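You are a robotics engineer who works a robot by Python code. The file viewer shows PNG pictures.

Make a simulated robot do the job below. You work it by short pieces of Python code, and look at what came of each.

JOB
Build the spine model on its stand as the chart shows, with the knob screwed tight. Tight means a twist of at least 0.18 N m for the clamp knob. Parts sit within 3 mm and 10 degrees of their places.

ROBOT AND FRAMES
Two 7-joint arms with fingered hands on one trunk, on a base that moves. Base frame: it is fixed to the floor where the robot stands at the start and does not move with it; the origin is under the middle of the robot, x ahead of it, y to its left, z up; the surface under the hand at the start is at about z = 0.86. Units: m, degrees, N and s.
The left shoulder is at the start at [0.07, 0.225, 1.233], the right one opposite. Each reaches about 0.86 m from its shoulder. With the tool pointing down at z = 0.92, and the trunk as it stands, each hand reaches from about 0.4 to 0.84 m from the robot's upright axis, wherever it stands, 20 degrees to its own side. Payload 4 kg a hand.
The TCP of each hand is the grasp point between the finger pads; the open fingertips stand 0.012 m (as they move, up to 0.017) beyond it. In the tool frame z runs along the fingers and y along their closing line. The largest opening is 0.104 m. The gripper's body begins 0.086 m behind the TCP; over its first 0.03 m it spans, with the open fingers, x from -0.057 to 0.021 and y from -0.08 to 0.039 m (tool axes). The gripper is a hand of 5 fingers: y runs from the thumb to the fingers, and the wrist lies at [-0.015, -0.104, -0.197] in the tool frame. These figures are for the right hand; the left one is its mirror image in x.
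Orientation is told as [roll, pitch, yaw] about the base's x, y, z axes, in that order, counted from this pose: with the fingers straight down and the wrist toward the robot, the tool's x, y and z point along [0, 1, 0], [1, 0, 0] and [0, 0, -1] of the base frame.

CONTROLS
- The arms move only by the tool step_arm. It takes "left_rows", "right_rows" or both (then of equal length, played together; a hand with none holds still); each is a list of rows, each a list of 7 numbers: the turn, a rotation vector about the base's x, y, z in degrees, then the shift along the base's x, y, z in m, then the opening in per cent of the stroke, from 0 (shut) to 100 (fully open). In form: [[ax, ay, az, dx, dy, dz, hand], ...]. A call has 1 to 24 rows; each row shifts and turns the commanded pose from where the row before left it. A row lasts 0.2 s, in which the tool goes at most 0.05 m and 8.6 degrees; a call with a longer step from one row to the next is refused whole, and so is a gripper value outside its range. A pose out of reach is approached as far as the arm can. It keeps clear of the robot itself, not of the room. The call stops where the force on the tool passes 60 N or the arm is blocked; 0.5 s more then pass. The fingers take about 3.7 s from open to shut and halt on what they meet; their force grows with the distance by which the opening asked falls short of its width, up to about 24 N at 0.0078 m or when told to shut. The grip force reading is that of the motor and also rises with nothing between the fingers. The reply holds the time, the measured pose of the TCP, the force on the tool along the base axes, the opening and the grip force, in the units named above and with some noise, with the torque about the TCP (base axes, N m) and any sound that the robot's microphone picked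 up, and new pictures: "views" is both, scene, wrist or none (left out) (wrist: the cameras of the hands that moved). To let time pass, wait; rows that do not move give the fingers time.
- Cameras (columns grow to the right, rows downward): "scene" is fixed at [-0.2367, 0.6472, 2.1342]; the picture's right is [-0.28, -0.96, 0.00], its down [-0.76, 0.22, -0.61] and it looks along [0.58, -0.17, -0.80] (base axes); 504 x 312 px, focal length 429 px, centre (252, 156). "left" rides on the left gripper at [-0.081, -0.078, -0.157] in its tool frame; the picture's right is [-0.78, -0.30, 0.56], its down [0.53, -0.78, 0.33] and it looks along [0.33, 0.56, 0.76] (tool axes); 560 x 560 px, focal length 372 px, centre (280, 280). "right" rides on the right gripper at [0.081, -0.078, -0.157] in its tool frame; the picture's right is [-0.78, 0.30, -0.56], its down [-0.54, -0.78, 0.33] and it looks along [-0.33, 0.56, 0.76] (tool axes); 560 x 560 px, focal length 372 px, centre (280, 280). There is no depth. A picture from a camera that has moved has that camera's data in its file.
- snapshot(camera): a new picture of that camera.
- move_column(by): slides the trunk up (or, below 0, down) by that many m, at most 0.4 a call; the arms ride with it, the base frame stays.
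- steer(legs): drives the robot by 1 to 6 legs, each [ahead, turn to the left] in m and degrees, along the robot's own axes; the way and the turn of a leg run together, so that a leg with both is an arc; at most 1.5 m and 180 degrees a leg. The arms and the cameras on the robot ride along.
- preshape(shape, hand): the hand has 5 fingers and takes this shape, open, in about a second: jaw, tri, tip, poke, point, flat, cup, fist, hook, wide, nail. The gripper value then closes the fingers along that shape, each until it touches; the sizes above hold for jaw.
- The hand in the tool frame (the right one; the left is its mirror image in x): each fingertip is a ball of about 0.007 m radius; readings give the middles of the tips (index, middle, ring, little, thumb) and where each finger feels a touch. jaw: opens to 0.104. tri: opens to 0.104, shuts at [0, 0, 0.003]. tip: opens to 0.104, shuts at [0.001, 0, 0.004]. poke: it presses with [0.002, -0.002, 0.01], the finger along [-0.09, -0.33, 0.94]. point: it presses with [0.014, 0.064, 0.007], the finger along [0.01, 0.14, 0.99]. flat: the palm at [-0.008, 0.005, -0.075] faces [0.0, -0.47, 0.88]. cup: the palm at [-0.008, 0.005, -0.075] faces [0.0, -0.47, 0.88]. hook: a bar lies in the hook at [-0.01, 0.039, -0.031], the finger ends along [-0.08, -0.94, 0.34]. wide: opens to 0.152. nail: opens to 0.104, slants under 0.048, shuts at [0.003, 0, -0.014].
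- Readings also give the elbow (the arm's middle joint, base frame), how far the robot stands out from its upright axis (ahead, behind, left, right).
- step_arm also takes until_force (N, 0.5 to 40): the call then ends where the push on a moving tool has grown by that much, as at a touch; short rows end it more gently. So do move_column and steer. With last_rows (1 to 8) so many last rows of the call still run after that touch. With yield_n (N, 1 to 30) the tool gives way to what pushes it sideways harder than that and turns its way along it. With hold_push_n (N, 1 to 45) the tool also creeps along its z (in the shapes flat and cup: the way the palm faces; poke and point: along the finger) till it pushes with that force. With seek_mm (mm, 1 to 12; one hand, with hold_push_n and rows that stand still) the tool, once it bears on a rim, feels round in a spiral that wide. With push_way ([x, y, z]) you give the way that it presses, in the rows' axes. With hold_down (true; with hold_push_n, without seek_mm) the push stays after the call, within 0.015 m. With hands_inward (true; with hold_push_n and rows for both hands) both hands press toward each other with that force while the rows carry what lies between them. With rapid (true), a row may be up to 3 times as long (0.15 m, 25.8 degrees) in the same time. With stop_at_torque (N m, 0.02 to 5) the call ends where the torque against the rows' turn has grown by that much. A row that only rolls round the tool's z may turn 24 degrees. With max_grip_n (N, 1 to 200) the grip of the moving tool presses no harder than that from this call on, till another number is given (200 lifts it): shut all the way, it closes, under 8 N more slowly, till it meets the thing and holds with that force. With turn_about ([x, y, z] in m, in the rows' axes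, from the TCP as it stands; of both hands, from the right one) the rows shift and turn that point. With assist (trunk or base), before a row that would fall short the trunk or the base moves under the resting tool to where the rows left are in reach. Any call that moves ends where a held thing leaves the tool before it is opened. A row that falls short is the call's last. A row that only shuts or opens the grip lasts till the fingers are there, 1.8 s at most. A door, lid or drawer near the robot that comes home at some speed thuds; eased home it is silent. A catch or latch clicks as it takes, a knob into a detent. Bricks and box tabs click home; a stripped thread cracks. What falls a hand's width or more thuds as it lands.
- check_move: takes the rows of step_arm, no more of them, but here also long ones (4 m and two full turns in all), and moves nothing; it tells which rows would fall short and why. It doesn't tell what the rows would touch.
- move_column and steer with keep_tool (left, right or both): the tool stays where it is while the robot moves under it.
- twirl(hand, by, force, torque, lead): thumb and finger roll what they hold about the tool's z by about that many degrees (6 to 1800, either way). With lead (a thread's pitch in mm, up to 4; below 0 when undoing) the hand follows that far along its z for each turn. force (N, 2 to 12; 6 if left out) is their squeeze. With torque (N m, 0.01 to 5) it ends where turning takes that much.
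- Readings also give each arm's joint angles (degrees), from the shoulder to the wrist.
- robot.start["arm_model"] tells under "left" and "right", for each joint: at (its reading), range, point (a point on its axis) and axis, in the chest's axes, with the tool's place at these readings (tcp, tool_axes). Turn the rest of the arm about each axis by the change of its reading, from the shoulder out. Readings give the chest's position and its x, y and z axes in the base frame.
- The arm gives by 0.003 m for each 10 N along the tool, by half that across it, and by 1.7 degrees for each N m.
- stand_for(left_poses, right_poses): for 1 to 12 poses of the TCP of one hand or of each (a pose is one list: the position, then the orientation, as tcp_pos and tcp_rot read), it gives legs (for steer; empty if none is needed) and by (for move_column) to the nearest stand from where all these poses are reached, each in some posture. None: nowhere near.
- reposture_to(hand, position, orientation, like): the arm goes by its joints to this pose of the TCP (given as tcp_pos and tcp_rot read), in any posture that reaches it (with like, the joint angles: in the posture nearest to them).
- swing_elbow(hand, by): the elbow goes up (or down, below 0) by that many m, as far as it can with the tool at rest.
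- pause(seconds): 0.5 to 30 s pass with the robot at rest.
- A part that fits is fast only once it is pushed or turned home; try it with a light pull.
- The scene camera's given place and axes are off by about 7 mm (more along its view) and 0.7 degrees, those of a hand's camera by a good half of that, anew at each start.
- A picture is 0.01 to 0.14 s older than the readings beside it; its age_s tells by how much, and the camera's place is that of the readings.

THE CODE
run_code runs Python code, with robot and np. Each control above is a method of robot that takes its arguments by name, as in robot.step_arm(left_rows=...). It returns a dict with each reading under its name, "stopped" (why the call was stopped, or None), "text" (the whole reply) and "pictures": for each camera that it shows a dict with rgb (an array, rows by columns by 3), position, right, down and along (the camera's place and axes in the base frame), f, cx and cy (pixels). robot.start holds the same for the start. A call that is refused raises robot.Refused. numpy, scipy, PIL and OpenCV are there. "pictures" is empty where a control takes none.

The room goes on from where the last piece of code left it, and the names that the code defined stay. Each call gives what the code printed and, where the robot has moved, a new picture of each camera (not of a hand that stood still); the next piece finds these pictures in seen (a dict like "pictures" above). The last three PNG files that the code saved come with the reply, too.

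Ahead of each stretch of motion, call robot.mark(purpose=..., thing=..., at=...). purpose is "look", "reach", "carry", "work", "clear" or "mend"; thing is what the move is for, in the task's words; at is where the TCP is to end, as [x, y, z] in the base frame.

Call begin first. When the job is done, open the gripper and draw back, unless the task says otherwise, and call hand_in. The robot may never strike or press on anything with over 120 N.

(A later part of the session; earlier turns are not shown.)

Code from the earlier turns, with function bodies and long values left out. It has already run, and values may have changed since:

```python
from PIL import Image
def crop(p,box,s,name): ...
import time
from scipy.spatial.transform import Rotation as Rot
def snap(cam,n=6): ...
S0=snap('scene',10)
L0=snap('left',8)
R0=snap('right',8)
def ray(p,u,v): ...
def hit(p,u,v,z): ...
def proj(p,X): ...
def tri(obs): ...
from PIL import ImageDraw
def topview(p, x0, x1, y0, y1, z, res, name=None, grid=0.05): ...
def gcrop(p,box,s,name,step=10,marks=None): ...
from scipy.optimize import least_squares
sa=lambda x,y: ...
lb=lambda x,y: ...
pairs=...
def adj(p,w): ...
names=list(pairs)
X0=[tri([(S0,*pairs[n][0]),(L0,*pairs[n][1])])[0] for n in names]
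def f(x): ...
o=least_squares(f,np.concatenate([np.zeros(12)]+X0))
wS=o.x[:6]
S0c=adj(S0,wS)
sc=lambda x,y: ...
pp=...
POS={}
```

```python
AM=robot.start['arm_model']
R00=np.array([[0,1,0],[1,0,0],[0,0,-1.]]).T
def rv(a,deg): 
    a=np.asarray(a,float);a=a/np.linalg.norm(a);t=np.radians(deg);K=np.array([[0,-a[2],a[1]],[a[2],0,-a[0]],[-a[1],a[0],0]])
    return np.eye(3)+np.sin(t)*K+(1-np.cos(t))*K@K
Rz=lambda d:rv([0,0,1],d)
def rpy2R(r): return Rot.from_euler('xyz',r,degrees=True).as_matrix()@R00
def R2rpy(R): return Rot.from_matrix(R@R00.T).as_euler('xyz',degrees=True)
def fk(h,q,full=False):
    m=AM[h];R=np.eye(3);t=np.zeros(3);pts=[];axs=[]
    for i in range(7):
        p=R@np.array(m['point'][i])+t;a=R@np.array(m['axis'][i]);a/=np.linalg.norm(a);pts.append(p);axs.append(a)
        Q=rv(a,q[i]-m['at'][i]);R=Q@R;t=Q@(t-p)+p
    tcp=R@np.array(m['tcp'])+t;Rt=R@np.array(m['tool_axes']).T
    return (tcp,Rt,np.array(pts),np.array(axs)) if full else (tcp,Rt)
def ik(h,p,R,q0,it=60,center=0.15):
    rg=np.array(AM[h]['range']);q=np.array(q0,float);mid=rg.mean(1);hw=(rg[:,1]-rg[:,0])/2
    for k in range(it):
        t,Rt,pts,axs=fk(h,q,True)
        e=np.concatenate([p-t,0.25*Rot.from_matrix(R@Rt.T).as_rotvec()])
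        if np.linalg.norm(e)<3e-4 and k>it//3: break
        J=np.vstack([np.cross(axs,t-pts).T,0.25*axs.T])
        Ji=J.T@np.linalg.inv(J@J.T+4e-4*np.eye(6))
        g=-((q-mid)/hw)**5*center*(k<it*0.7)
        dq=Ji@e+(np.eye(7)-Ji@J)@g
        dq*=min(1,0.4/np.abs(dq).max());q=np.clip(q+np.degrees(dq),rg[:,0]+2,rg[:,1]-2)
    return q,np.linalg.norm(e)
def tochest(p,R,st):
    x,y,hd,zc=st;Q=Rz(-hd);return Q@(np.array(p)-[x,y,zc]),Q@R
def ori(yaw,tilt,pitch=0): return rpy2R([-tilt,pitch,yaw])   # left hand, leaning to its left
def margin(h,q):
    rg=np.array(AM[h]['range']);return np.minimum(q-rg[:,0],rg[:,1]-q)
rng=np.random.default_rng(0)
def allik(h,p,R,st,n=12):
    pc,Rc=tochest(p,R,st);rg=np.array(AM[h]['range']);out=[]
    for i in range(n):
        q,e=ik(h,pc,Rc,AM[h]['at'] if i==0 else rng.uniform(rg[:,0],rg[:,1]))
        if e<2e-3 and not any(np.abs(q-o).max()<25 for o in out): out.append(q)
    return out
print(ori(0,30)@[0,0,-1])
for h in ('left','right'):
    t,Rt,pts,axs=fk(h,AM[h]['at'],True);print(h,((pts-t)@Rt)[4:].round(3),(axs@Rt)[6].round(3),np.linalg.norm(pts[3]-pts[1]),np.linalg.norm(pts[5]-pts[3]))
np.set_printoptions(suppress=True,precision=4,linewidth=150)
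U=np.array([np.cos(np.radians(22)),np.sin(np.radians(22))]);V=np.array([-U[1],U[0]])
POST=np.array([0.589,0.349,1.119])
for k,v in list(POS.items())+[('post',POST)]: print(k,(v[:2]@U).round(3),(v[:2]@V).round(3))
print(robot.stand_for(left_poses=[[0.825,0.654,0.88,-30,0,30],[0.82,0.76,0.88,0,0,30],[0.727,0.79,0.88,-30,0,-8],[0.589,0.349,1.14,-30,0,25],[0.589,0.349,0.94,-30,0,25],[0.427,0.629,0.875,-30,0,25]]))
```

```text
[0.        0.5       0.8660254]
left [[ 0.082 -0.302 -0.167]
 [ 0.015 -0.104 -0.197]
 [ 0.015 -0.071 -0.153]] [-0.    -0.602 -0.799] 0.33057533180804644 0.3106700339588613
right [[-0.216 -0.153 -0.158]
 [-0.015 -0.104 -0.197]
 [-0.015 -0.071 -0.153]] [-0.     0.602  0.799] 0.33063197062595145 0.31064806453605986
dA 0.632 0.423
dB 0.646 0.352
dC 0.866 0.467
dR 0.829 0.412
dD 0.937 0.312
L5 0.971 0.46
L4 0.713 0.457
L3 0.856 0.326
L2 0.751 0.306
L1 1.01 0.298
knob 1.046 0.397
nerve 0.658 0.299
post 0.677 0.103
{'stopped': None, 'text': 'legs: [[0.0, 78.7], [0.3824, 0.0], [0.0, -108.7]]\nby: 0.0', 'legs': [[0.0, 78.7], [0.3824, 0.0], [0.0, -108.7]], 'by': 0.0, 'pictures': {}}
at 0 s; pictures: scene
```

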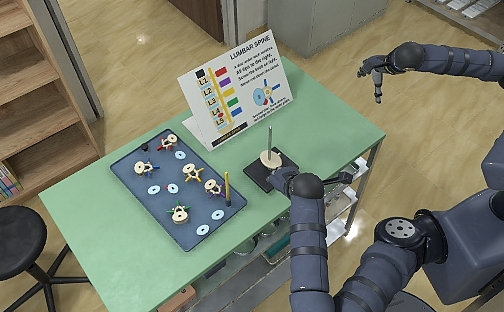

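```python
def stand(ub,vb,hd,z=1.233): 
    xy=ub*U+vb*V; return (xy[0],xy[1],hd,z)
def sweep(h,p,tilt,st,q0,y0=25,pitch=0,verbose=False):
    q,e=ik(h,*tochest(p,ori(y0,tilt,pitch),st),q0,it=90)
    if e>2e-3: return None,None,q
    res=[]
    for sg in(-1,1):
        qq=q.copy();y=y0
        while abs(y-y0)<230:
            q2,e=ik(h,*tochest(p,ori(y+sg*10,tilt,pitch),st),qq,it=24)
            if e>2e-3 or np.abs(q2-qq).max()>45:break
            y+=sg*10;qq=q2
            if verbose and (y-y0)%30==0: print(y,qq.round(0),fk(h,qq,True)[2][3].round(2))
        res.append(y)
    return res[0],res[1],q
q0=AM['left']['at']
t=time.time()
for st in [stand(0.2,0.1,0),stand(0.2,0.2,0),stand(0.21,0.15,10),stand(0.21,0.2,-10)]:
    print(np.round(st,3))
    for nm,p,tl in [('top',POST+[0,0,.02],28),('top0',POST+[0,0,.02],0),('bot',[.589,.349,.94],28),('L1',POS['L1']-[0,0,.01],20),('knob',POS['knob'],0),('dR',POS['dR'],28),('dA',POS['dA'],28),('L4',POS['L4'],28),('L3',POS['L3'],28),('L2',POS['L2'],28),('dC',POS['dC'],28),('L5',POS['L5'],28)]:
        a,b,q=sweep('left',p,tl,st,q0);print('  ',nm,a,b,q.round(0))
print(time.time()-t)
```

```text
[0.148 0.168 0.    1.233]
   top None None [ 82.  67. -63. 142.  63. -87. 107.]
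   top0 -165 35 [-36. 140.  53. 132.  85. -77. 109.]
   bot -205 55 [ 36.  64. -62. 139.  19. -71. 109.]
   L1 5 125 [ 53.  53. -55.  55.  73. -40.  27.]
   knob 5 75 [ 61.  46. -51.  34.  59. -46.  11.]
   dR -45 25 [ 46.  91. -83.  91. 124.  -9.   3.]
   dA -205 65 [  57.  115. -115.  120.   92.   10.   24.]
   L4 -205 25 [  86.  114. -121.  107.  117.  -14.   -2.]
   L3 -55 115 [ 49.  84. -77.  96.  68. -18.  60.]
   L2 15 95 [ 56.  95. -94. 118.  21. -20. 107.]
   dC -15 35 [ 26.  87. -60.  75. 146. -21. -22.]
   L5 15 155 [ 45.  66. -51.  44. 117. -42. -13.]
[0.111 0.26  0.    1.233]
   top -65 35 [-46. 140.  58. 133.  66. -63. 135.]
   top0 None None [-63. 145.  81. 118.  78. -97. 111.]
   bot -205 85 [ 36.  39. -58. 130.  13. -86. 102.]
   L1 -5 115 [ 53.  44. -51.  58.  56. -45.  41.]
   knob -5 75 [ 60.  40. -49.  42.  45. -52.  26.]
   dR 25 115 [ 48.  85. -81. 101.  48. -17.  80.]
   dA -205 55 [  78.  109. -129.  132.  -11.  -22.  124.]
   L4 -55 105 [  66.  104. -108.  120.   18.  -12.  105.]
   L3 -65 175 [ 45.  73. -68. 101.  44. -32.  82.]
   L2 -205 85 [ 44.  81. -77. 123.  20. -39. 110.]
   dC -35 25 [ 48.  84. -79.  88.  93. -14.  34.]
   L5 -5 145 [ 48.  67. -59.  62. 100. -32.  14.]
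[ 0.139  0.218 10.     1.233]
   top -55 25 [-47. 143.  60. 132.  66. -57. 130.]
   top0 None None [-64. 145.  84. 120.  77. -94. 107.]
   bot -205 85 [ 37.  37. -60. 129.  16. -82.  95.]
   L1 5 105 [ 57.  31. -48.  47.  57. -46.  28.]
   knob 15 55 [ 68.  24. -46.  22.  46. -47.  10.]
   dR -55 185 [ 47.  75. -72.  94.  71. -22.  49.]
   dA -205 155 [  61.  100. -109.  127.   -5.  -15.  120.]
   L4 25 115 [ 51.  95. -89. 113.  56. -10.  66.]
   L3 -55 175 [ 44.  63. -61.  95.  55. -35.  62.]
   L2 -205 145 [ 41.  74. -69. 118.  32. -36.  91.]
   dC -25 185 [ 45.  72. -66.  79.  99. -25.  17.]
   L5 15 145 [ 52.  51. -50.  48.  94. -43.   2.]
[  0.12    0.264 -10.      1.233]
   top None None [-36. 129.  50. 142.  66. -68. 138.]
   top0 -165 25 [-42. 145.  60. 127.  88. -86. 119.]
   bot -205 45 [ 33.  54. -59. 138.  13. -87. 114.]
   L1 -25 135 [ 49.  65. -62.  72.  61. -37.  56.]
   knob -25 95 [ 52.  62. -57.  60.  54. -49.  39.]
   dR -205 115 [  65.  100. -107.  106.   20.  -10.  111.]
   dA -205 35 [  88.  135. -138.  133.   12.  -15.   90.]
   L4 -205 85 [  81.  124. -124.  122.   38.   -9.   77.]
   L3 15 105 [ 52.  90. -86. 109.  29. -23. 106.]
   L2 5 85 [  59.   96. -102.  129.    4.  -35.  129.]
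   dC 5 25 [  70.   99. -110.   94.  117.   -5.   13.]
   L5 -15 165 [ 33.  85. -62.  71. 125. -20.   4.]
3.0761663913726807
at 0 s; pictures: none, as the robot has not moved
```

```python
topview(S0c,0.38,0.88,0.46,0.86,0.884,0.0004,'a.png')
def rows_between(poses,g=50):
    rows=[]
    for (p0,Ra),(p1,Rb) in zip(poses[:-1],poses[1:]):
        rows.append(list(np.degrees(Rot.from_matrix(Rb@Ra.T).as_rotvec()))+list(np.array(p1)-p0)+[g])
    return rows
def vcheck(st,seq,h='left'):
    ps=[(np.array(robot.start[h+'_tcp_pos']),rpy2R(robot.start[h+'_tcp_rot']))]
    for p,R in seq:
        pc,Rc=tochest(p,R,st);ps.append((pc+[0,0,1.233],Rc))
    r=robot.check_move(**{h+'_rows':rows_between(ps)});return r
up=lambda p,z:np.array([p[0],p[1],z])
def cyc(k,yp,ys,zs,tl=25):
    p=POS[k];ym=(yp+ys)/2
    return [(up(p,0.97),ori(yp,tl)),(up(p,0.875),ori(yp,tl)),(up(p,1.0),ori(yp,tl)),(up((p+POST)/2,1.14),ori(ym,tl)),(up(POST,1.145),ori(ys,tl)),(up(POST,zs),ori(ys,tl)),(up(POST,1.145),ori(ys,tl))]
st=stand(0.2,0.2,0)
r=vcheck(st,cyc('dA',25,-65,0.945));print(r)
```

```text
{'stopped': None, 'text': 'left hand would fall short: row 1, 2, 3, 4 (row 1: joint 4 at its end (1 is at the shoulder); short by 0.146 m and 25.0 degrees; another posture of the arm reaches the last pose; with assist the robot looks for a place from which the rows are in reach)\nleft fingertips at the last pose, as now bent (base frame): [[0.497, 0.033, 1.145], [0.511, 0.039, 1.137], [0.527, 0.045, 1.134], [0.545, 0.057, 1.145], [0.453, 0.142, 1.144]]', 'left hand would fall short': 'row 1, 2, 3, 4 (row 1: joint 4 at its end (1 is at the shoulder); short by 0.146 m and 25.0 degrees; another posture of the arm reaches the last pose; with assist the robot looks for a place from which the rows are in reach)', 'left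 fingertips at the last pose, as now bent (base frame)': [[0.497, 0.033, 1.145], [0.511, 0.039, 1.137], [0.527, 0.045, 1.134], [0.545, 0.057, 1.145], [0.453, 0.142, 1.144]], 'pictures': {}}
at 0 s; pictures: scene, a.png
```

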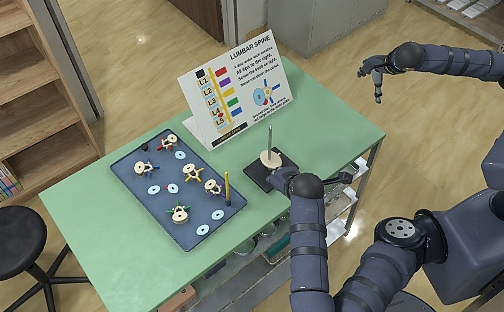

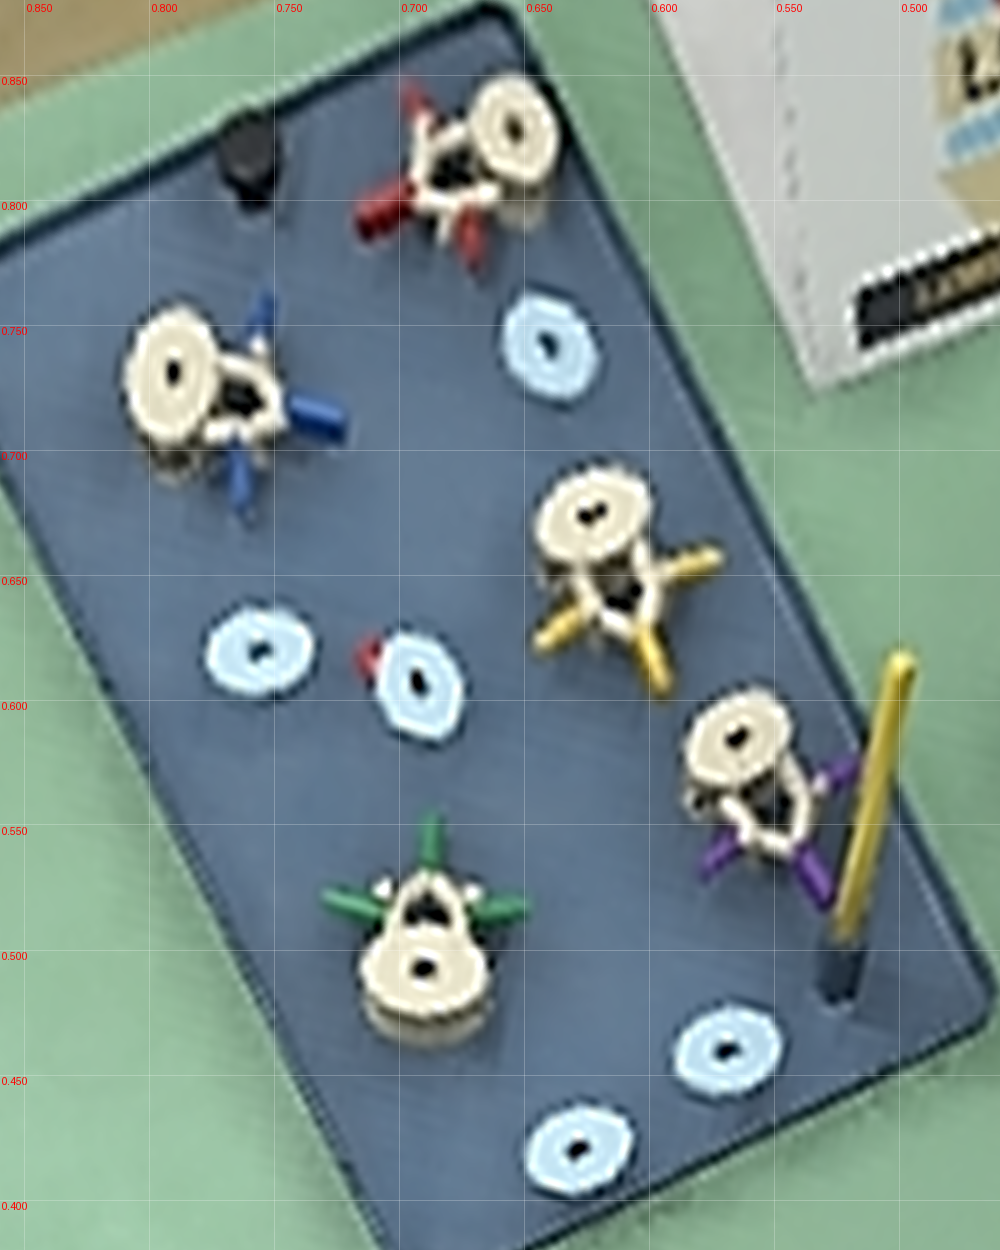

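```python
def short(r,h='left'): return r.get(h+' hand would fall short','ok')
def cyc(k,yp,ys,zs,tl=25,yfrom=25):
    p=POS[k];ym=(yp+ys)/2;mid=(p+POST)/2;mid[0]=max(mid[0],0.6)
    return [(np.array([0.58,0.58,1.15]),ori(10,10)),(up(POST,1.145),ori(yfrom,25)),(up(mid,1.12),ori((yp+yfrom)/2,tl)),(up(p,0.94),ori(yp,tl)),(up(p,0.875),ori(yp,tl)),(up(p,0.94),ori(yp,tl)),(up(mid,1.12),ori(ym,tl)),(up(POST,1.145),ori(ys,tl)),(up(POST,zs),ori(ys,tl)),(up(POST,1.145),ori(ys,tl))]
jobs=[('dA',-65,25,.945),('dB',-72,25,.945),('dB',18,-65,.945),('dC',-80,25,.945),('dC',10,-65,.945),('dD',28,25,.945),('L5',-8,25,.96),('dR',110,-65,.975),('dR',-160,25,.975),('L4',88,25,.99),('L3',-67,25,1.03),('L2',-59,25,1.06),('L1',28,-155,1.09,15),('knob',25,0,1.11,0)]
for st in [(0.10,0.295,0,1.233),(0.10,0.295,0,1.18)]:
    print(st)
    for j in jobs: print(j,short(vcheck(st,cyc(*j)))[:170])
```

```text
(0.1, 0.295, 0, 1.233)
('dA', -65, 25, 0.945) ok
('dB', -72, 25, 0.945) ok
('dB', 18, -65, 0.945) row 4, 6 (row 4: joint 4 at its end (1 is at the shoulder); short by 0.111 m and 1.0 degrees; another posture of the arm reaches the last pose; with assist the robot look
('dC', -80, 25, 0.945) row 4, 5, 6 (row 4: the arm is stretched; short by 0.017 m and 3.0 degrees; another posture of the arm reaches the last pose; with assist the robot looks for a place from
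('dC', 10, -65, 0.945) ok
('dD', 28, 25, 0.945) ok
('L5', -8, 25, 0.96) ok
('dR', 110, -65, 0.975) ok
('dR', -160, 25, 0.975) ok
('L4', 88, 25, 0.99) ok
('L3', -67, 25, 1.03) ok
('L2', -59, 25, 1.06) ok
('L1', 28, -155, 1.09, 15) row 8, 9, 10 (row 8: the arm would meet the other arm; short by 0.039 m and 19.0 degrees; the last pose is in reach with the trunk moved by -0.05 m; with assist the robot
('knob', 25, 0, 1.11, 0) ok
(0.1, 0.295, 0, 1.18)
('dA', -65, 25, 0.945) ok
('dB', -72, 25, 0.945) ok
('dB', 18, -65, 0.945) row 4, 5, 6, 7, 9 (row 4: joint 4 at its end (1 is at the shoulder); short by 0.117 m and 1.0 degrees; another posture of the arm reaches the last pose; with assist the r
('dC', -80, 25, 0.945) row 4, 5, 6 (row 4: joint 6 at its end (1 is at the shoulder); short by 0.008 m and 1.0 degrees; another posture of the arm reaches the last pose; with assist the robot l
('dC', 10, -65, 0.945) ok
('dD', 28, 25, 0.945) ok
('L5', -8, 25, 0.96) ok
('dR', 110, -65, 0.975) ok
('dR', -160, 25, 0.975) ok
('L4', 88, 25, 0.99) ok
('L3', -67, 25, 1.03) ok
('L2', -59, 25, 1.06) ok
('L1', 28, -155, 1.09, 15) row 9, 10 (row 9: the arm would meet the other arm; short by 0.048 m and 0.0 degrees; another posture of the arm reaches the last pose; with assist the robot looks for a 
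('knob', 25, 0, 1.11, 0) ok
at 0 s; pictures: scene
```

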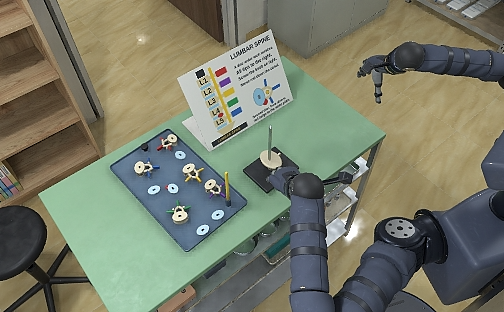

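```python
LOG=[]
def show(r,hs=('left',)):
    s='t=%.1f stopped=%s'%(r.get('time_s',-1),r.get('stopped'))
    for h in hs:
        if h+'_tcp_pos' in r:
            s+='\n %s p=%s r=%s F=%s T=%s w=%s gf=%s q=%s'%(h,r[h+'_tcp_pos'],r[h+'_tcp_rot'],r[h+'_force'],r[h+'_torque'],r[h+'_grip_width'],r[h+'_gripper_force'],r.get(h+'_joint angles'))
    ex={k:v for k,v in r.items() if k not in robot.start}
    print(s,ex if ex else '')
robot.mark(purpose='reach',thing='tray with the spine parts',at=[0.395,0.692,1.175])
r=robot.steer(legs=[[0,71.3],[0.3115,0],[0,-71.3]]);LOG.append(r)
print(r['text'])
```

```text
time_s: 8.4
left_tcp_pos: [0.402, 0.689, 1.1736]
left_tcp_rot: [0.1, 0.0, -0.7]
left_force: [0.6, -0.4, 0.0]
left_torque: [0.02, 0.0, 0.0]
left_grip_width: 0.1035
left_gripper_force: 0.1
left_shape: jaw
left_fingertips: [[-0.0058, 0.0581, 0.003], [0.0108, 0.0583, 0.0036], [0.027, 0.0601, 0.0007], [0.0434, 0.0559, -0.0193], [-0.0006, -0.059, 0.0022]]
left_joint angles: [68.5, 128.1, -43.3, 139.0, 108.6, -63.3, 20.7]
left_elbow: [0.002, 0.7918, 1.319]
right_tcp_pos: [0.6751, 0.332, 1.2097]
right_tcp_rot: [0.0, 0.0, -0.7]
right_force: [0.5, -0.4, 0.5]
right_torque: [0.0, 0.0, 0.02]
right_grip_width: 0.1038
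right_gripper_force: 0.1
right_shape: jaw
right_fingertips: [[0.0067, 0.0585, 0.003], [-0.0115, 0.0595, 0.0041], [-0.0283, 0.0588, 0.0003], [-0.0437, 0.0568, -0.0195], [0.0007, -0.0592, 0.0015]]
right_joint angles: [109.0, 9.7, -84.0, 83.6, -107.9, 90.7, -107.2]
right_elbow: [0.4808, 0.0283, 1.3404]
trunk travel left (down, up): [-0.728, 0.212]
robot x, y, heading: [0.1009, 0.2956, -0.6]
stands out: [0.649, 0.27, 0.569, 0.324]
chest position: [0.101, 0.2951, 1.2339]
chest axes: [[0.9999, -0.0129, 0.0], [0.0129, 0.9999, -0.0005], [0.0, 0.0005, 1.0]]
at 8 s; pictures: scene, right, left
```

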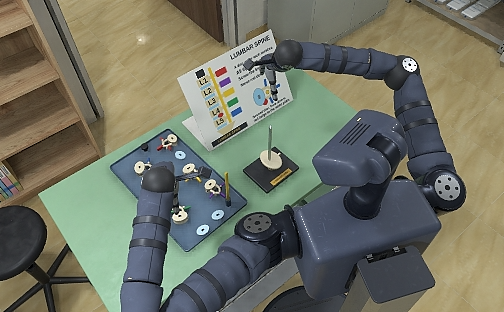

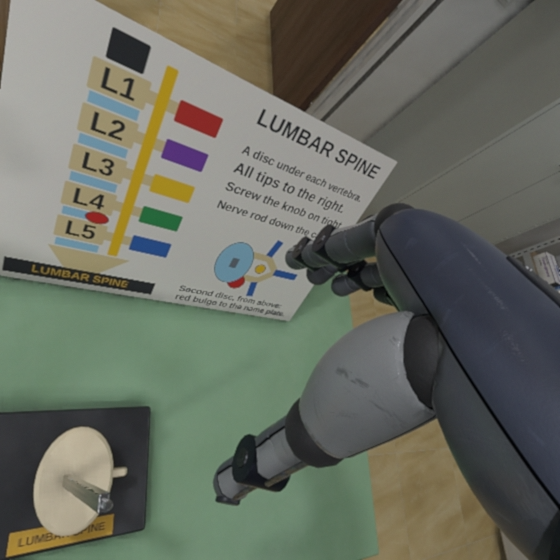

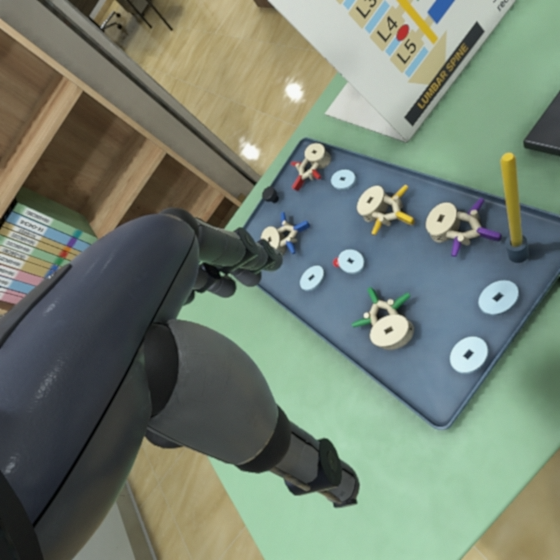

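```python
L1=snap('left',10);R1=snap('right',10);S1=snap('scene',8)
CAMP={'left':np.array([-0.081,-0.078,-0.157]),'right':np.array([0.081,-0.078,-0.157])}
def camR(p):
    M=np.stack([p['right'],p['down'],p['along']],1);u,s,vt=np.linalg.svd(M);return u@vt
for p in (L0,L1,r['pictures'].get('left'),seen['left'],R0,R1): 
    if p: print(p['position'],p['right'],p['along'])
gcrop(R1,(0,400,170,560),7,'a.png')
gcrop(L1,(340,140,540,390),5,'b.png',20)
gcrop(L1,(245,130,385,300),7,'c.png',20)
```

```text
[0.2172 0.3177 1.3321] [-0.2966 -0.776  -0.5568] [ 0.5545  0.3347 -0.7619]
[0.3224 0.6093 1.3316] [-0.3062 -0.7717 -0.5575] [ 0.5608  0.327  -0.7607]
[0.3224 0.6093 1.3316] [-0.3062 -0.7717 -0.5575] [ 0.5608  0.327  -0.7607]
[0.4941 0.1272 1.3667] [ 0.2959 -0.776   0.5571] [ 0.5554 -0.3347 -0.7612]
[0.5969 0.4159 1.3661] [ 0.2863 -0.7792  0.5576] [ 0.5522 -0.3414 -0.7606]
at 8 s; pictures: a.png, b.png, c.png
```

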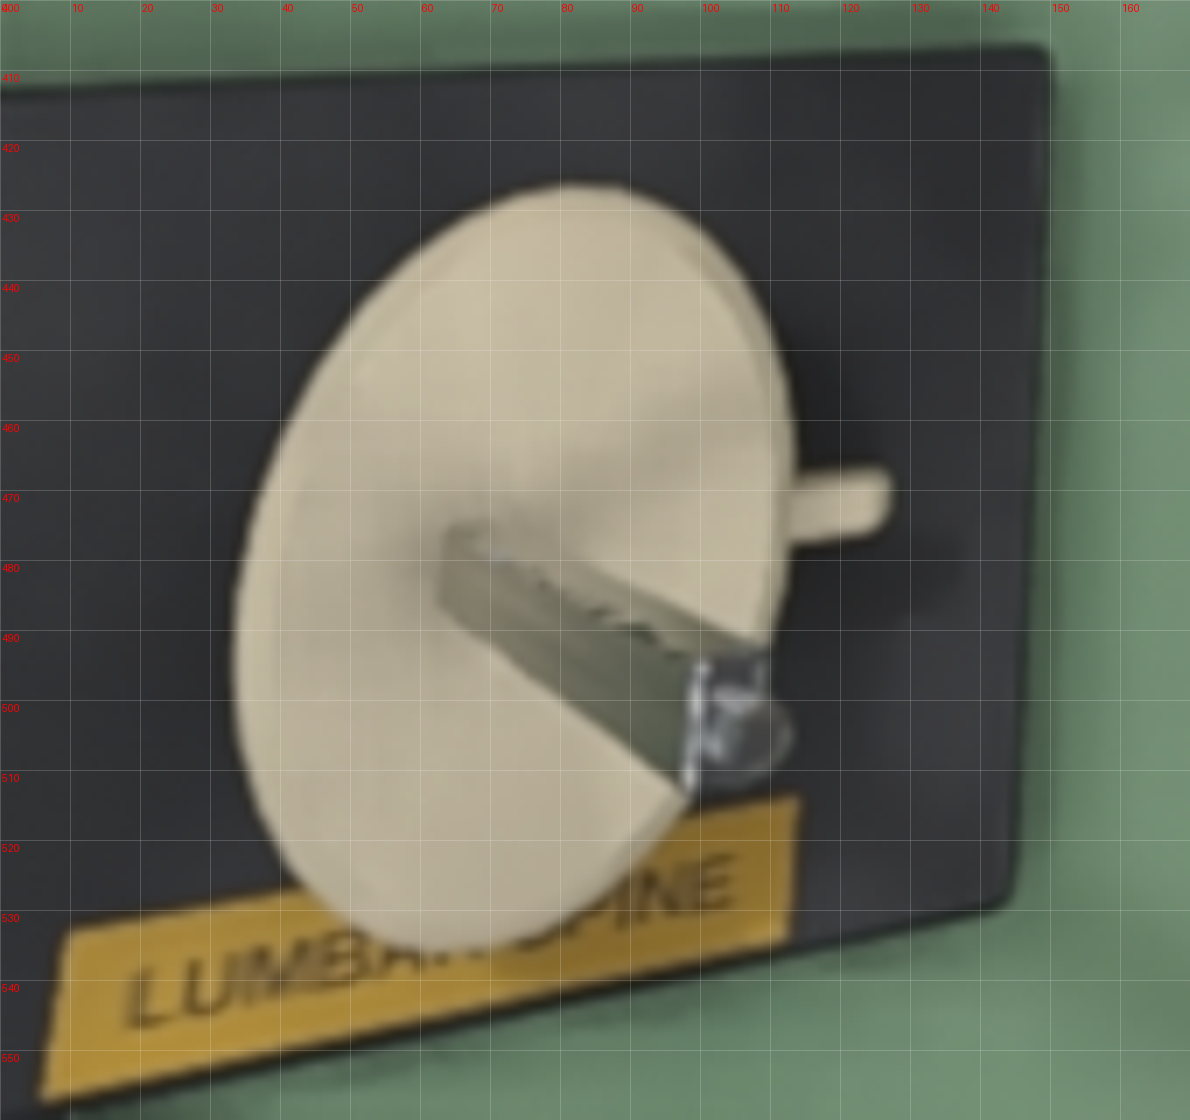

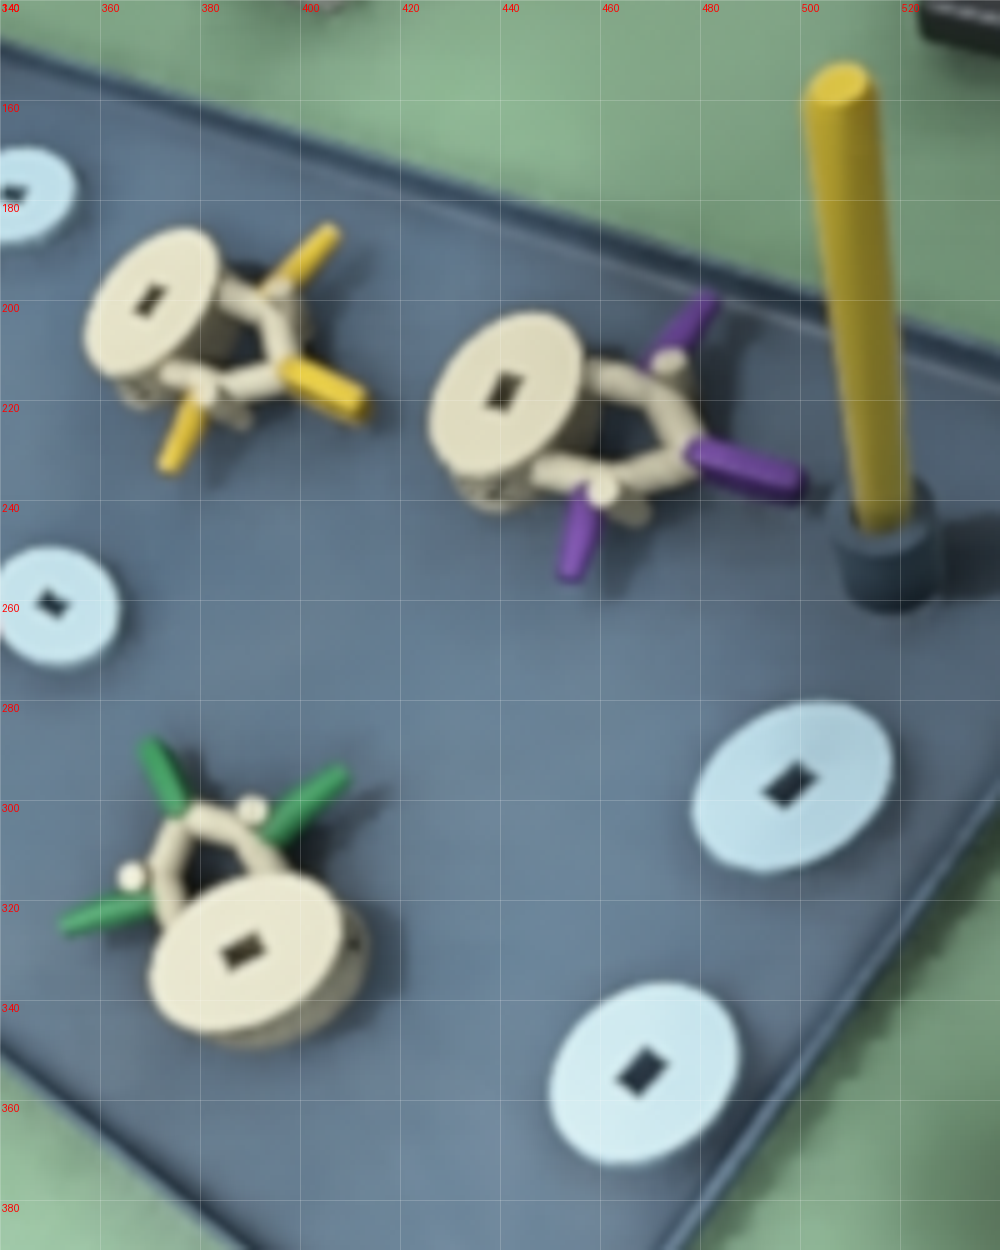

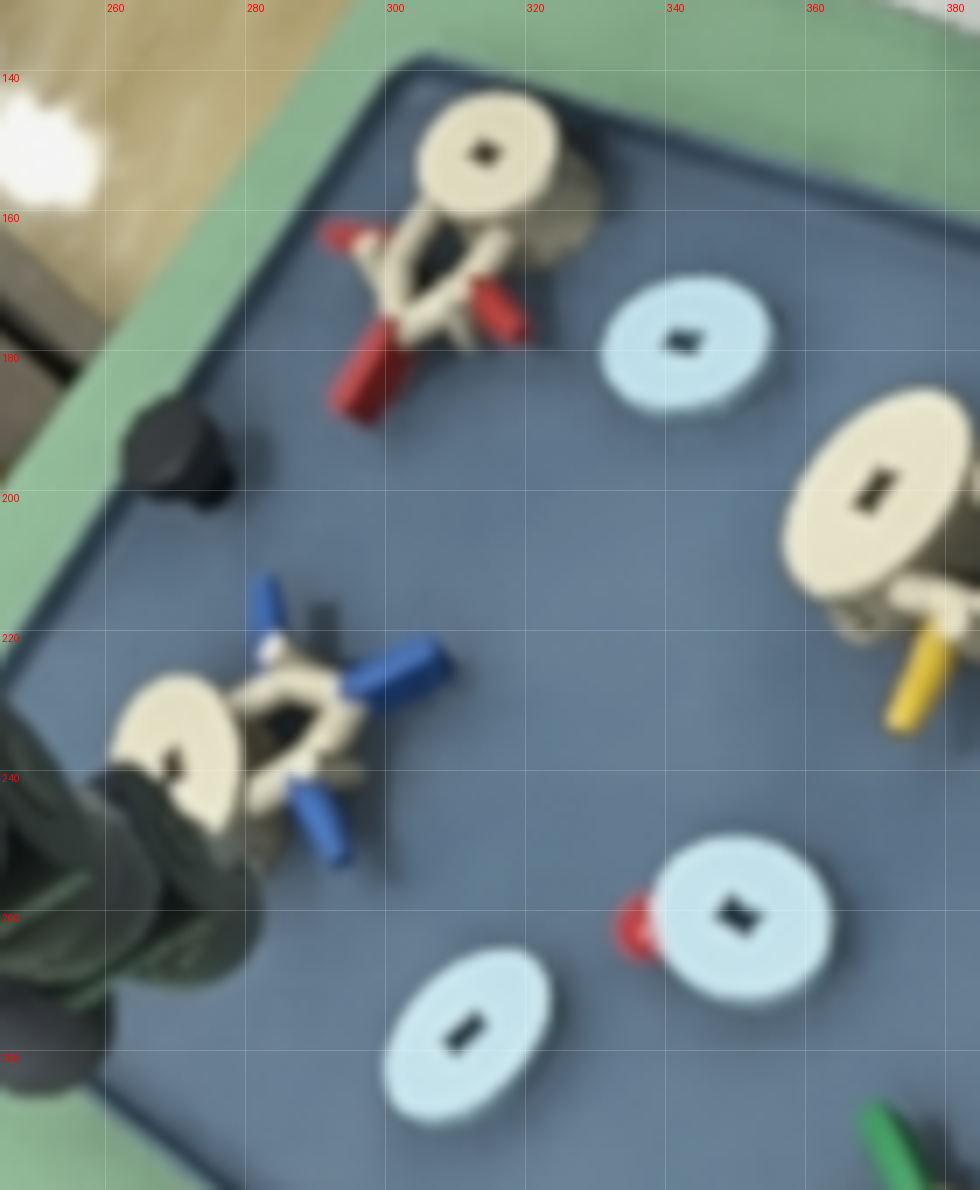

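```python
def enh(p,lo,hi):
    a=p['rgb'].astype(float);return np.clip((a-lo)/(np.array(hi)-lo)*255,0,255)
a=L1['rgb'].astype(float)
print(a[240,330],a[192,348],a[178,335])
gcrop(enh(L1,np.array([60,80,100]),[130,160,180]),(290,140,410,300),7,'a.png',20)
gcrop(enh(L0,np.array([50,70,90]),[130,160,180]),(245,270,330,365),10,'b.png',20)
topview(R1,0.575,0.605,0.335,0.365,1.107,0.00004,'c.png',0.005)
```

```text
[100. 125. 146.] [ 86. 107. 127.] [189. 222. 232.]
at 8 s; pictures: a.png, b.png, c.png
```

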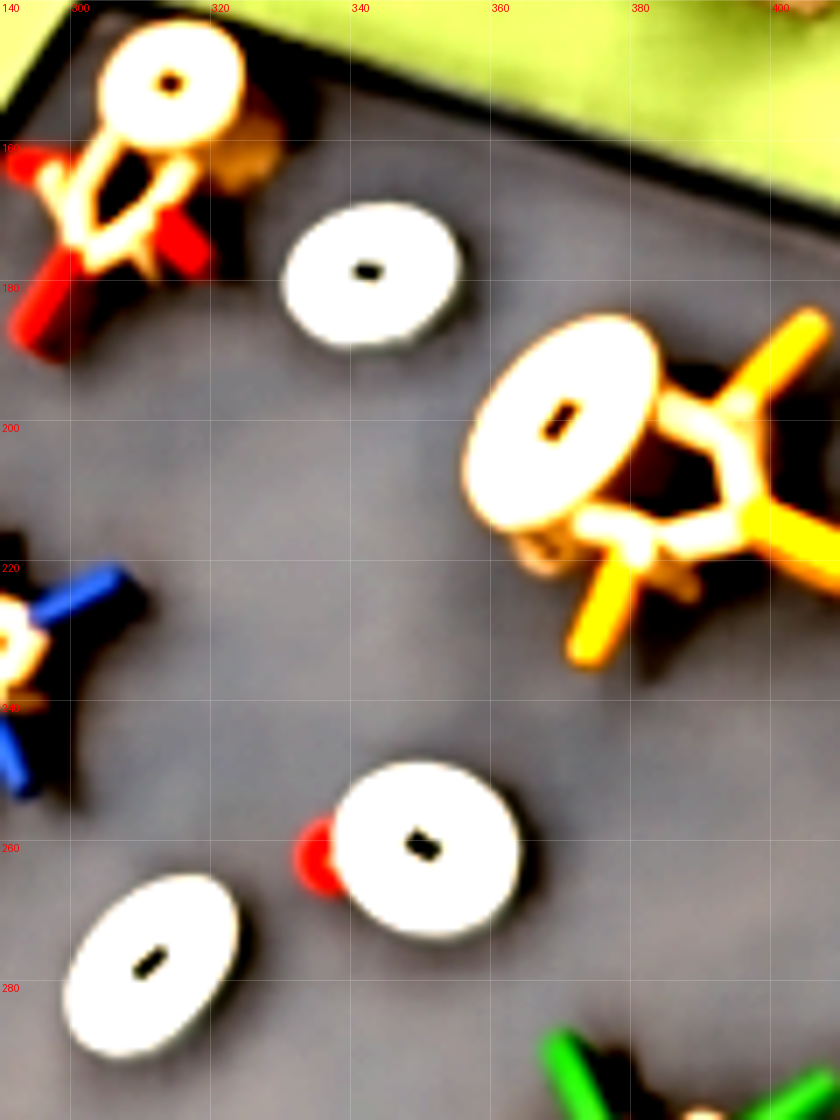

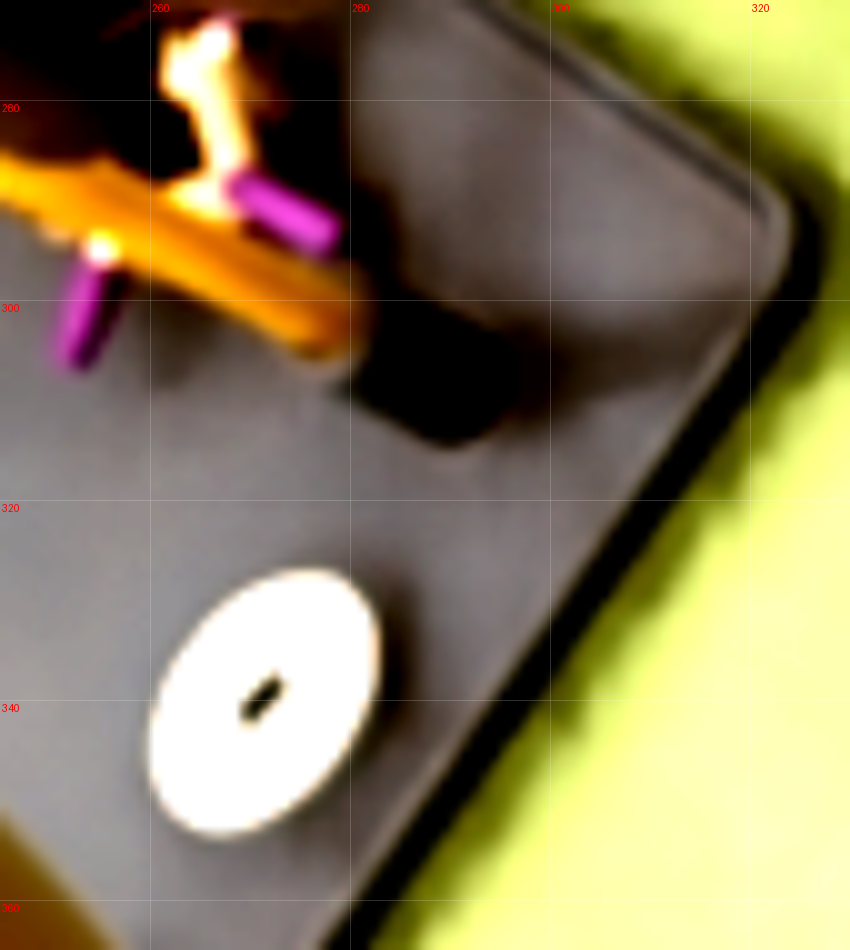

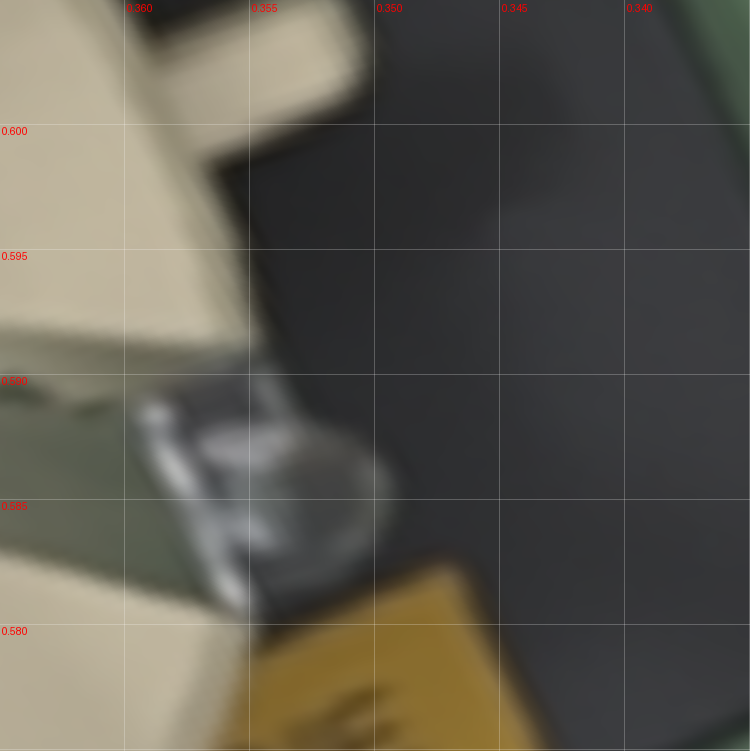

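```python
robot.mark(purpose='reach',thing='first disc',at=[0.427,0.629,0.875])
r=robot.preshape(shape='tip',hand='left');LOG.append(r)
print(r['text'])
L2=snap('left',8);print(L2['position'],L2['right'],L2['along'])
R2=snap('right',2);print(R2['position'],R2['right'],R2['along'])
```

```text
time_s: 9.3
left_tcp_pos: [0.4016, 0.6888, 1.1738]
left_tcp_rot: [0.1, 0.0, -0.7]
left_force: [1.0, 0.4, -1.0]
left_torque: [-0.01, 0.02, 0.0]
left_grip_width: 0.1014
left_gripper_force: 0.0
left_shape: tip
left_fingertips: [[0.0009, 0.0565, 0.0028], [0.0096, -0.0035, -0.0429], [0.0248, -0.0074, -0.0508], [0.0377, -0.0095, -0.0531], [-0.0006, -0.059, 0.0022]]
left_joint angles: [68.5, 128.1, -43.3, 139.0, 108.6, -63.3, 20.8]
left_elbow: [0.002, 0.7918, 1.319]
right_tcp_pos: [0.675, 0.3321, 1.2098]
right_tcp_rot: [0.0, 0.0, -0.6]
right_force: [0.4, -0.2, 0.9]
right_torque: [-0.02, -0.01, -0.01]
right_grip_width: 0.1038
right_gripper_force: 0.0
right_shape: jaw
right_fingertips: [[0.0067, 0.0585, 0.003], [-0.0115, 0.0595, 0.0041], [-0.0283, 0.0588, 0.0003], [-0.0437, 0.0568, -0.0195], [0.0007, -0.0592, 0.0015]]
right_joint angles: [109.0, 9.7, -84.0, 83.6, -107.9, 90.7, -107.2]
right_elbow: [0.4808, 0.0283, 1.3404]
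trunk travel left (down, up): [-0.728, 0.212]
robot x, y, heading: [0.1009, 0.2956, -0.6]
stands out: [0.649, 0.27, 0.569, 0.325]
chest position: [0.101, 0.2946, 1.2339]
chest axes: [[0.9999, -0.0119, -0.0001], [0.0119, 0.9999, -0.0001], [0.0001, 0.0001, 1.0]]
[0.322  0.6089 1.3316] [-0.3053 -0.7717 -0.558 ] [ 0.5605  0.3281 -0.7604]
[0.5968 0.416  1.3662] [ 0.287  -0.779   0.5574] [ 0.5526 -0.3407 -0.7606]
at 9 s; pictures: scene
```

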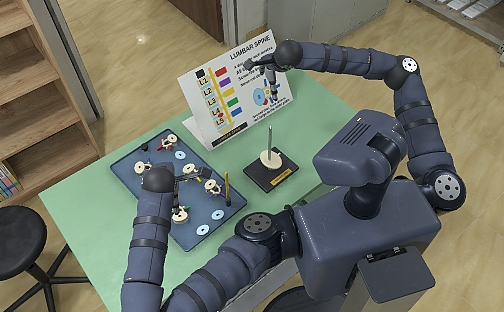

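```python
from scipy.interpolate import PchipInterpolator, CubicSpline
CAMR={'left':R00.T@camR(L0),'right':R00.T@camR(R0)}
print(CAMR)
LAST=dict(r)
def cur(h='left'): return np.array(LAST[h+'_tcp_pos']),rpy2R(LAST[h+'_tcp_rot'])
def vcam(h,p,R):
    M=R@CAMR[h];return dict(position=p+R@CAMP[h],right=M[:,0],down=M[:,1],along=M[:,2],f=371.8,cx=280.,cy=280.)
def rpose(C,hd,el,roll):
    al=np.array([np.cos(np.radians(hd))*np.cos(np.radians(el)),np.sin(np.radians(hd))*np.cos(np.radians(el)),np.sin(np.radians(el))])
    ri=np.cross(al,[0,0,1]);ri/=np.linalg.norm(ri);dn=np.cross(al,ri);M=rv(al,roll)@np.stack([ri,dn,al],1)
    R=M@CAMR['right'].T;return np.array(C)-R@CAMP['right'],R
ST=(0.101,0.295,-0.65,1.234)
pR,RR=rpose([0.60,0.055,1.075],66,-8,-15)
vc=vcam('right',pR,RR);print(pR,R2rpy(RR))
box=np.array([[x,y,z] for x in(-.058,.024) for y in(-.068,.074) for z in(-.129,.011)]+[[-.015,-.104,-.197]])
W=pR+box@RR.T;print(np.c_[W,np.linalg.norm(W[:,:2]-POST[:2],axis=1),W[:,:2]@U])
pts=[up(POST,z) for z in np.arange(0.87,1.16,0.005)]
Image.fromarray(L2['rgb']).save('b.png')
gcrop(R1,(0,0,560,560),1.2,'a.png',0,proj(vc,np.array(pts)))
print(allik('right',pR,RR,ST))
print(robot.check_move(right_rows=rows_between([cur('right'),(pR,RR)],100))['text'])
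```

```text
{'left': array([[-0.7759,  0.5347,  0.3347],
       [-0.2966, -0.7776,  0.5545],
       [ 0.5567,  0.3309,  0.7619]]), 'right': array([[-0.776 , -0.5347, -0.3347],
       [ 0.2959, -0.7771,  0.5555],
       [-0.5571,  0.332 ,  0.7612]])}
[0.6815 0.2194 1.0149] [ 32.3833 -47.891   58.7451]
[[ 0.7288  0.0698  1.0166  0.3122  0.7019]
 [ 0.7102  0.1837  0.9374  0.205   0.7273]
 [ 0.7782  0.1512  1.122   0.2737  0.7782]
 [ 0.7596  0.2651  1.0427  0.1901  0.8036]
 [ 0.6527  0.0779  1.0461  0.2785  0.6343]
 [ 0.6341  0.1918  0.9668  0.1636  0.6597]
 [ 0.7021  0.1593  1.1514  0.2208  0.7106]
 [ 0.6835  0.2732  1.0722  0.1211  0.736 ]
 [ 0.6854 -0.0019  1.0439  0.3639  0.6347]]
[array([  88.6799,   34.142 , -126.7794,   67.1752, -143.9778,  -62.5106, -108.6022]), array([ 96.0827, -12.448 , 145.    ,  67.133 , 121.648 , 111.912 ,  61.9774]), array([ 40.6321,  23.0758, -25.53  ,  67.1927, 120.5696, -72.4939, -59.6111]), array([ 67.9686,  39.165 , -86.5799,  67.142 ,  -1.3849,  56.9778,  91.7678])]
every row is in reach
right fingertips at the last pose, as now bent (base frame): [[0.696, 0.256, 1.057], [0.712, 0.256, 1.051], [0.728, 0.251, 1.047], [0.744, 0.233, 1.051], [0.661, 0.187, 0.969]]
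at 9 s; pictures: scene, b.png, a.png
```

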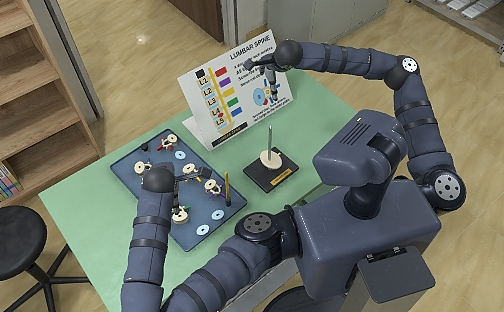

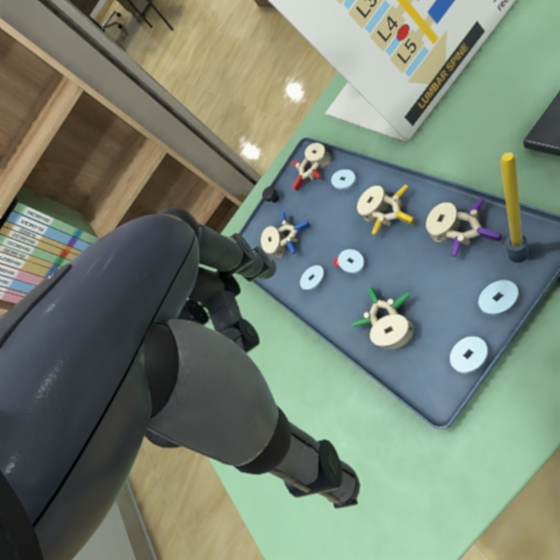

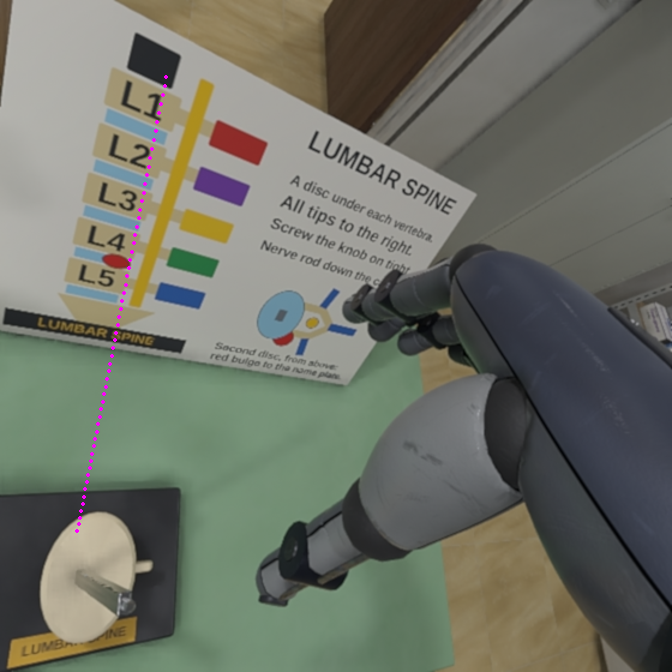

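```python
from scipy.ndimage import map_coordinates, gaussian_filter1d
def samp(img,uv): return map_coordinates(img,[uv[...,1]-0.5,uv[...,0]-0.5],order=3,mode='nearest')
def gray(p,w=(.33,.34,.33)): return p['rgb'].astype(float)@np.array(w)
def ellpts(c,R,a,b,th): return np.array(c)+np.stack([a*np.cos(th),b*np.sin(th),0*th],-1)@R.T
def edges(p,c,R,a,b,th,w=4,minc=25,G=None):
    G=gray(p) if G is None else G
    uv=proj(p,ellpts(c,R,a,b,th));t=proj(p,ellpts(c,R,a,b,th+1e-3))-uv;n=np.stack([t[:,1],-t[:,0]],1);n/=np.linalg.norm(n,axis=1)[:,None]
    n*=np.sign(((uv-proj(p,c))*n).sum(1))[:,None]
    s=np.arange(-w,w+.01,0.1);pr=samp(G,uv[:,None]+s[None,:,None]*n[:,None]);g=-gaussian_filter1d(pr,4,axis=1,order=1,mode='nearest')*10
    i=g.argmax(1);ok=(g.max(1)>minc/2.5)&(i>3)&(i<len(s)-4)
    return (uv+s[i][:,None]*n)[ok]
def backp(p,E,c,R):
    d=p['along']+np.outer((E[:,0]-p['cx'])/p['f'],p['right'])+np.outer((E[:,1]-p['cy'])/p['f'],p['down'])
    n=R[:,2];X=p['position']+d*(((c-p['position'])@n)/(d@n))[:,None];return (X-c)@R
def elldist(Q,a,b):
    k=np.hypot(Q[:,0]/a,Q[:,1]/b);return (k-1)*k/np.hypot(Q[:,0]/a**2,Q[:,1]/b**2)
def fitell(p,c,yaw,a,b,th=None,ws=(6,3,2),minc=25):
    th=np.radians(np.arange(0,360,4.)) if th is None else np.radians(th)
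    x=np.array([c[0],c[1],yaw/1000,a,b]);z=c[2]
    for w in ws:
        E=edges(p,[x[0],x[1],z],Rz(x[2]*1000),x[3],x[4],th,w,minc)
        f=lambda x:elldist(backp(p,E,np.array([x[0],x[1],z]),Rz(x[2]*1000)),x[3],x[4])*1000
        o=least_squares(f,x,loss='soft_l1',f_scale=0.2,x_scale=1e-3);o=least_squares(f,o.x,loss='cauchy',f_scale=0.12,x_scale=1e-3);x=o.x
    c=np.array([x[0],x[1],z])
    return dict(c=c,yaw=x[2]*1000,a=x[3],b=x[4],uv=proj(p,c),E=E,res=np.median(np.abs(o.fun)))
def pf(k,F): print(k,F['c'],'yaw %.1f a %.2f b %.2f res %.3f n %d'%(F['yaw'],F['a']*1e3,F['b']*1e3,F['res'],len(F['E'])),F['uv'].round(2))
uv0={'dA':(468.5,354.5),'dB':(498,297),'dC':(311.5,277.6),'dR':(350.5,261),'dD':(342.6,178.8),'L5':(269.5,239.5),'L4':(388.5,330),'L3':(370,200),'L2':(441,218.3),'L1':(314.2,151.8)}
yaw0={'dA':-68,'dB':-72,'dC':-80,'dR':20,'dD':28,'L5':-8,'L4':88,'L3':-67,'L2':-59,'L1':28}
FIT={}
for k in uv0:
    z=POS[k][2];F=fitell(L2,hit(L2,*uv0[k],z),yaw0[k],0.0225 if k[0]=='d' else 0.024,0.018,ws=(4,3,2));FIT[k,'L2']=F;pf(k,F)
for k in('dB','dR'):
    F=fitell(L0,hit(L0,*{'dB':(271.3,340),'dR':(198,303)}[k],0.872),yaw0[k],0.0225,0.018,ws=(3,2,2));FIT[k,'L0']=F;pf(k,F)
    print(tri([(L0,*F['uv']),(L2,*FIT[k,'L2']['uv'])]))
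gcrop(L2,(245,130,540,390),4,'a.png',0,np.vstack([FIT[k,'L2']['E'] for k in uv0]))
```

```text
dA [0.4265 0.6281 0.872 ] yaw -70.2 a 22.25 b 16.61 res 0.079 n 90 [468.19 354.26]
dB [0.4665 0.5675 0.872 ] yaw -76.4 a 22.10 b 16.62 res 0.070 n 90 [497.91 296.93]
dC [0.6301 0.7566 0.872 ] yaw -80.4 a 22.21 b 16.97 res 0.036 n 90 [311.56 277.44]
dR [0.6157 0.6919 0.872 ] yaw 24.4 a 22.43 b 16.86 res 0.096 n 90 [350.56 260.72]
dD [0.7542 0.6385 0.872 ] yaw 32.3 a 22.55 b 17.07 res 0.153 n 90 [342.85 178.74]
L5 [0.7293 0.7899 0.889 ] yaw -7.8 a 26.97 b 18.63 res 0.164 n 90 [269.86 239.62]
L4 [0.4903 0.6894 0.889 ] yaw 88.1 a 25.26 b 18.03 res 0.101 n 89 [388.51 329.96]
L3 [0.6721 0.6218 0.889 ] yaw -62.1 a 24.31 b 17.65 res 0.164 n 90 [370.07 200.15]
L2 [0.5818 0.5641 0.889 ] yaw -54.8 a 23.05 b 16.86 res 0.105 n 90 [440.85 218.56]
L1 [0.8282 0.6523 0.889 ] yaw 19.3 a 22.15 b 16.77 res 0.153 n 90 [314.56 151.72]
dB [0.4671 0.5696 0.872 ] yaw -76.6 a 22.18 b 16.89 res 0.038 n 90 [271.3  340.03]
(array([0.4654, 0.5678, 0.8753]), [array([ 0.01, -0.04]), array([0.02, 0.03])])
dR [0.6161 0.6941 0.872 ] yaw 24.8 a 22.95 b 16.99 res 0.161 n 90 [197.81 303.07]
(array([0.6134, 0.6913, 0.8754]), [array([-0.02, -0.08]), array([0.02, 0.08])])
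at 9 s; pictures: a.png
```

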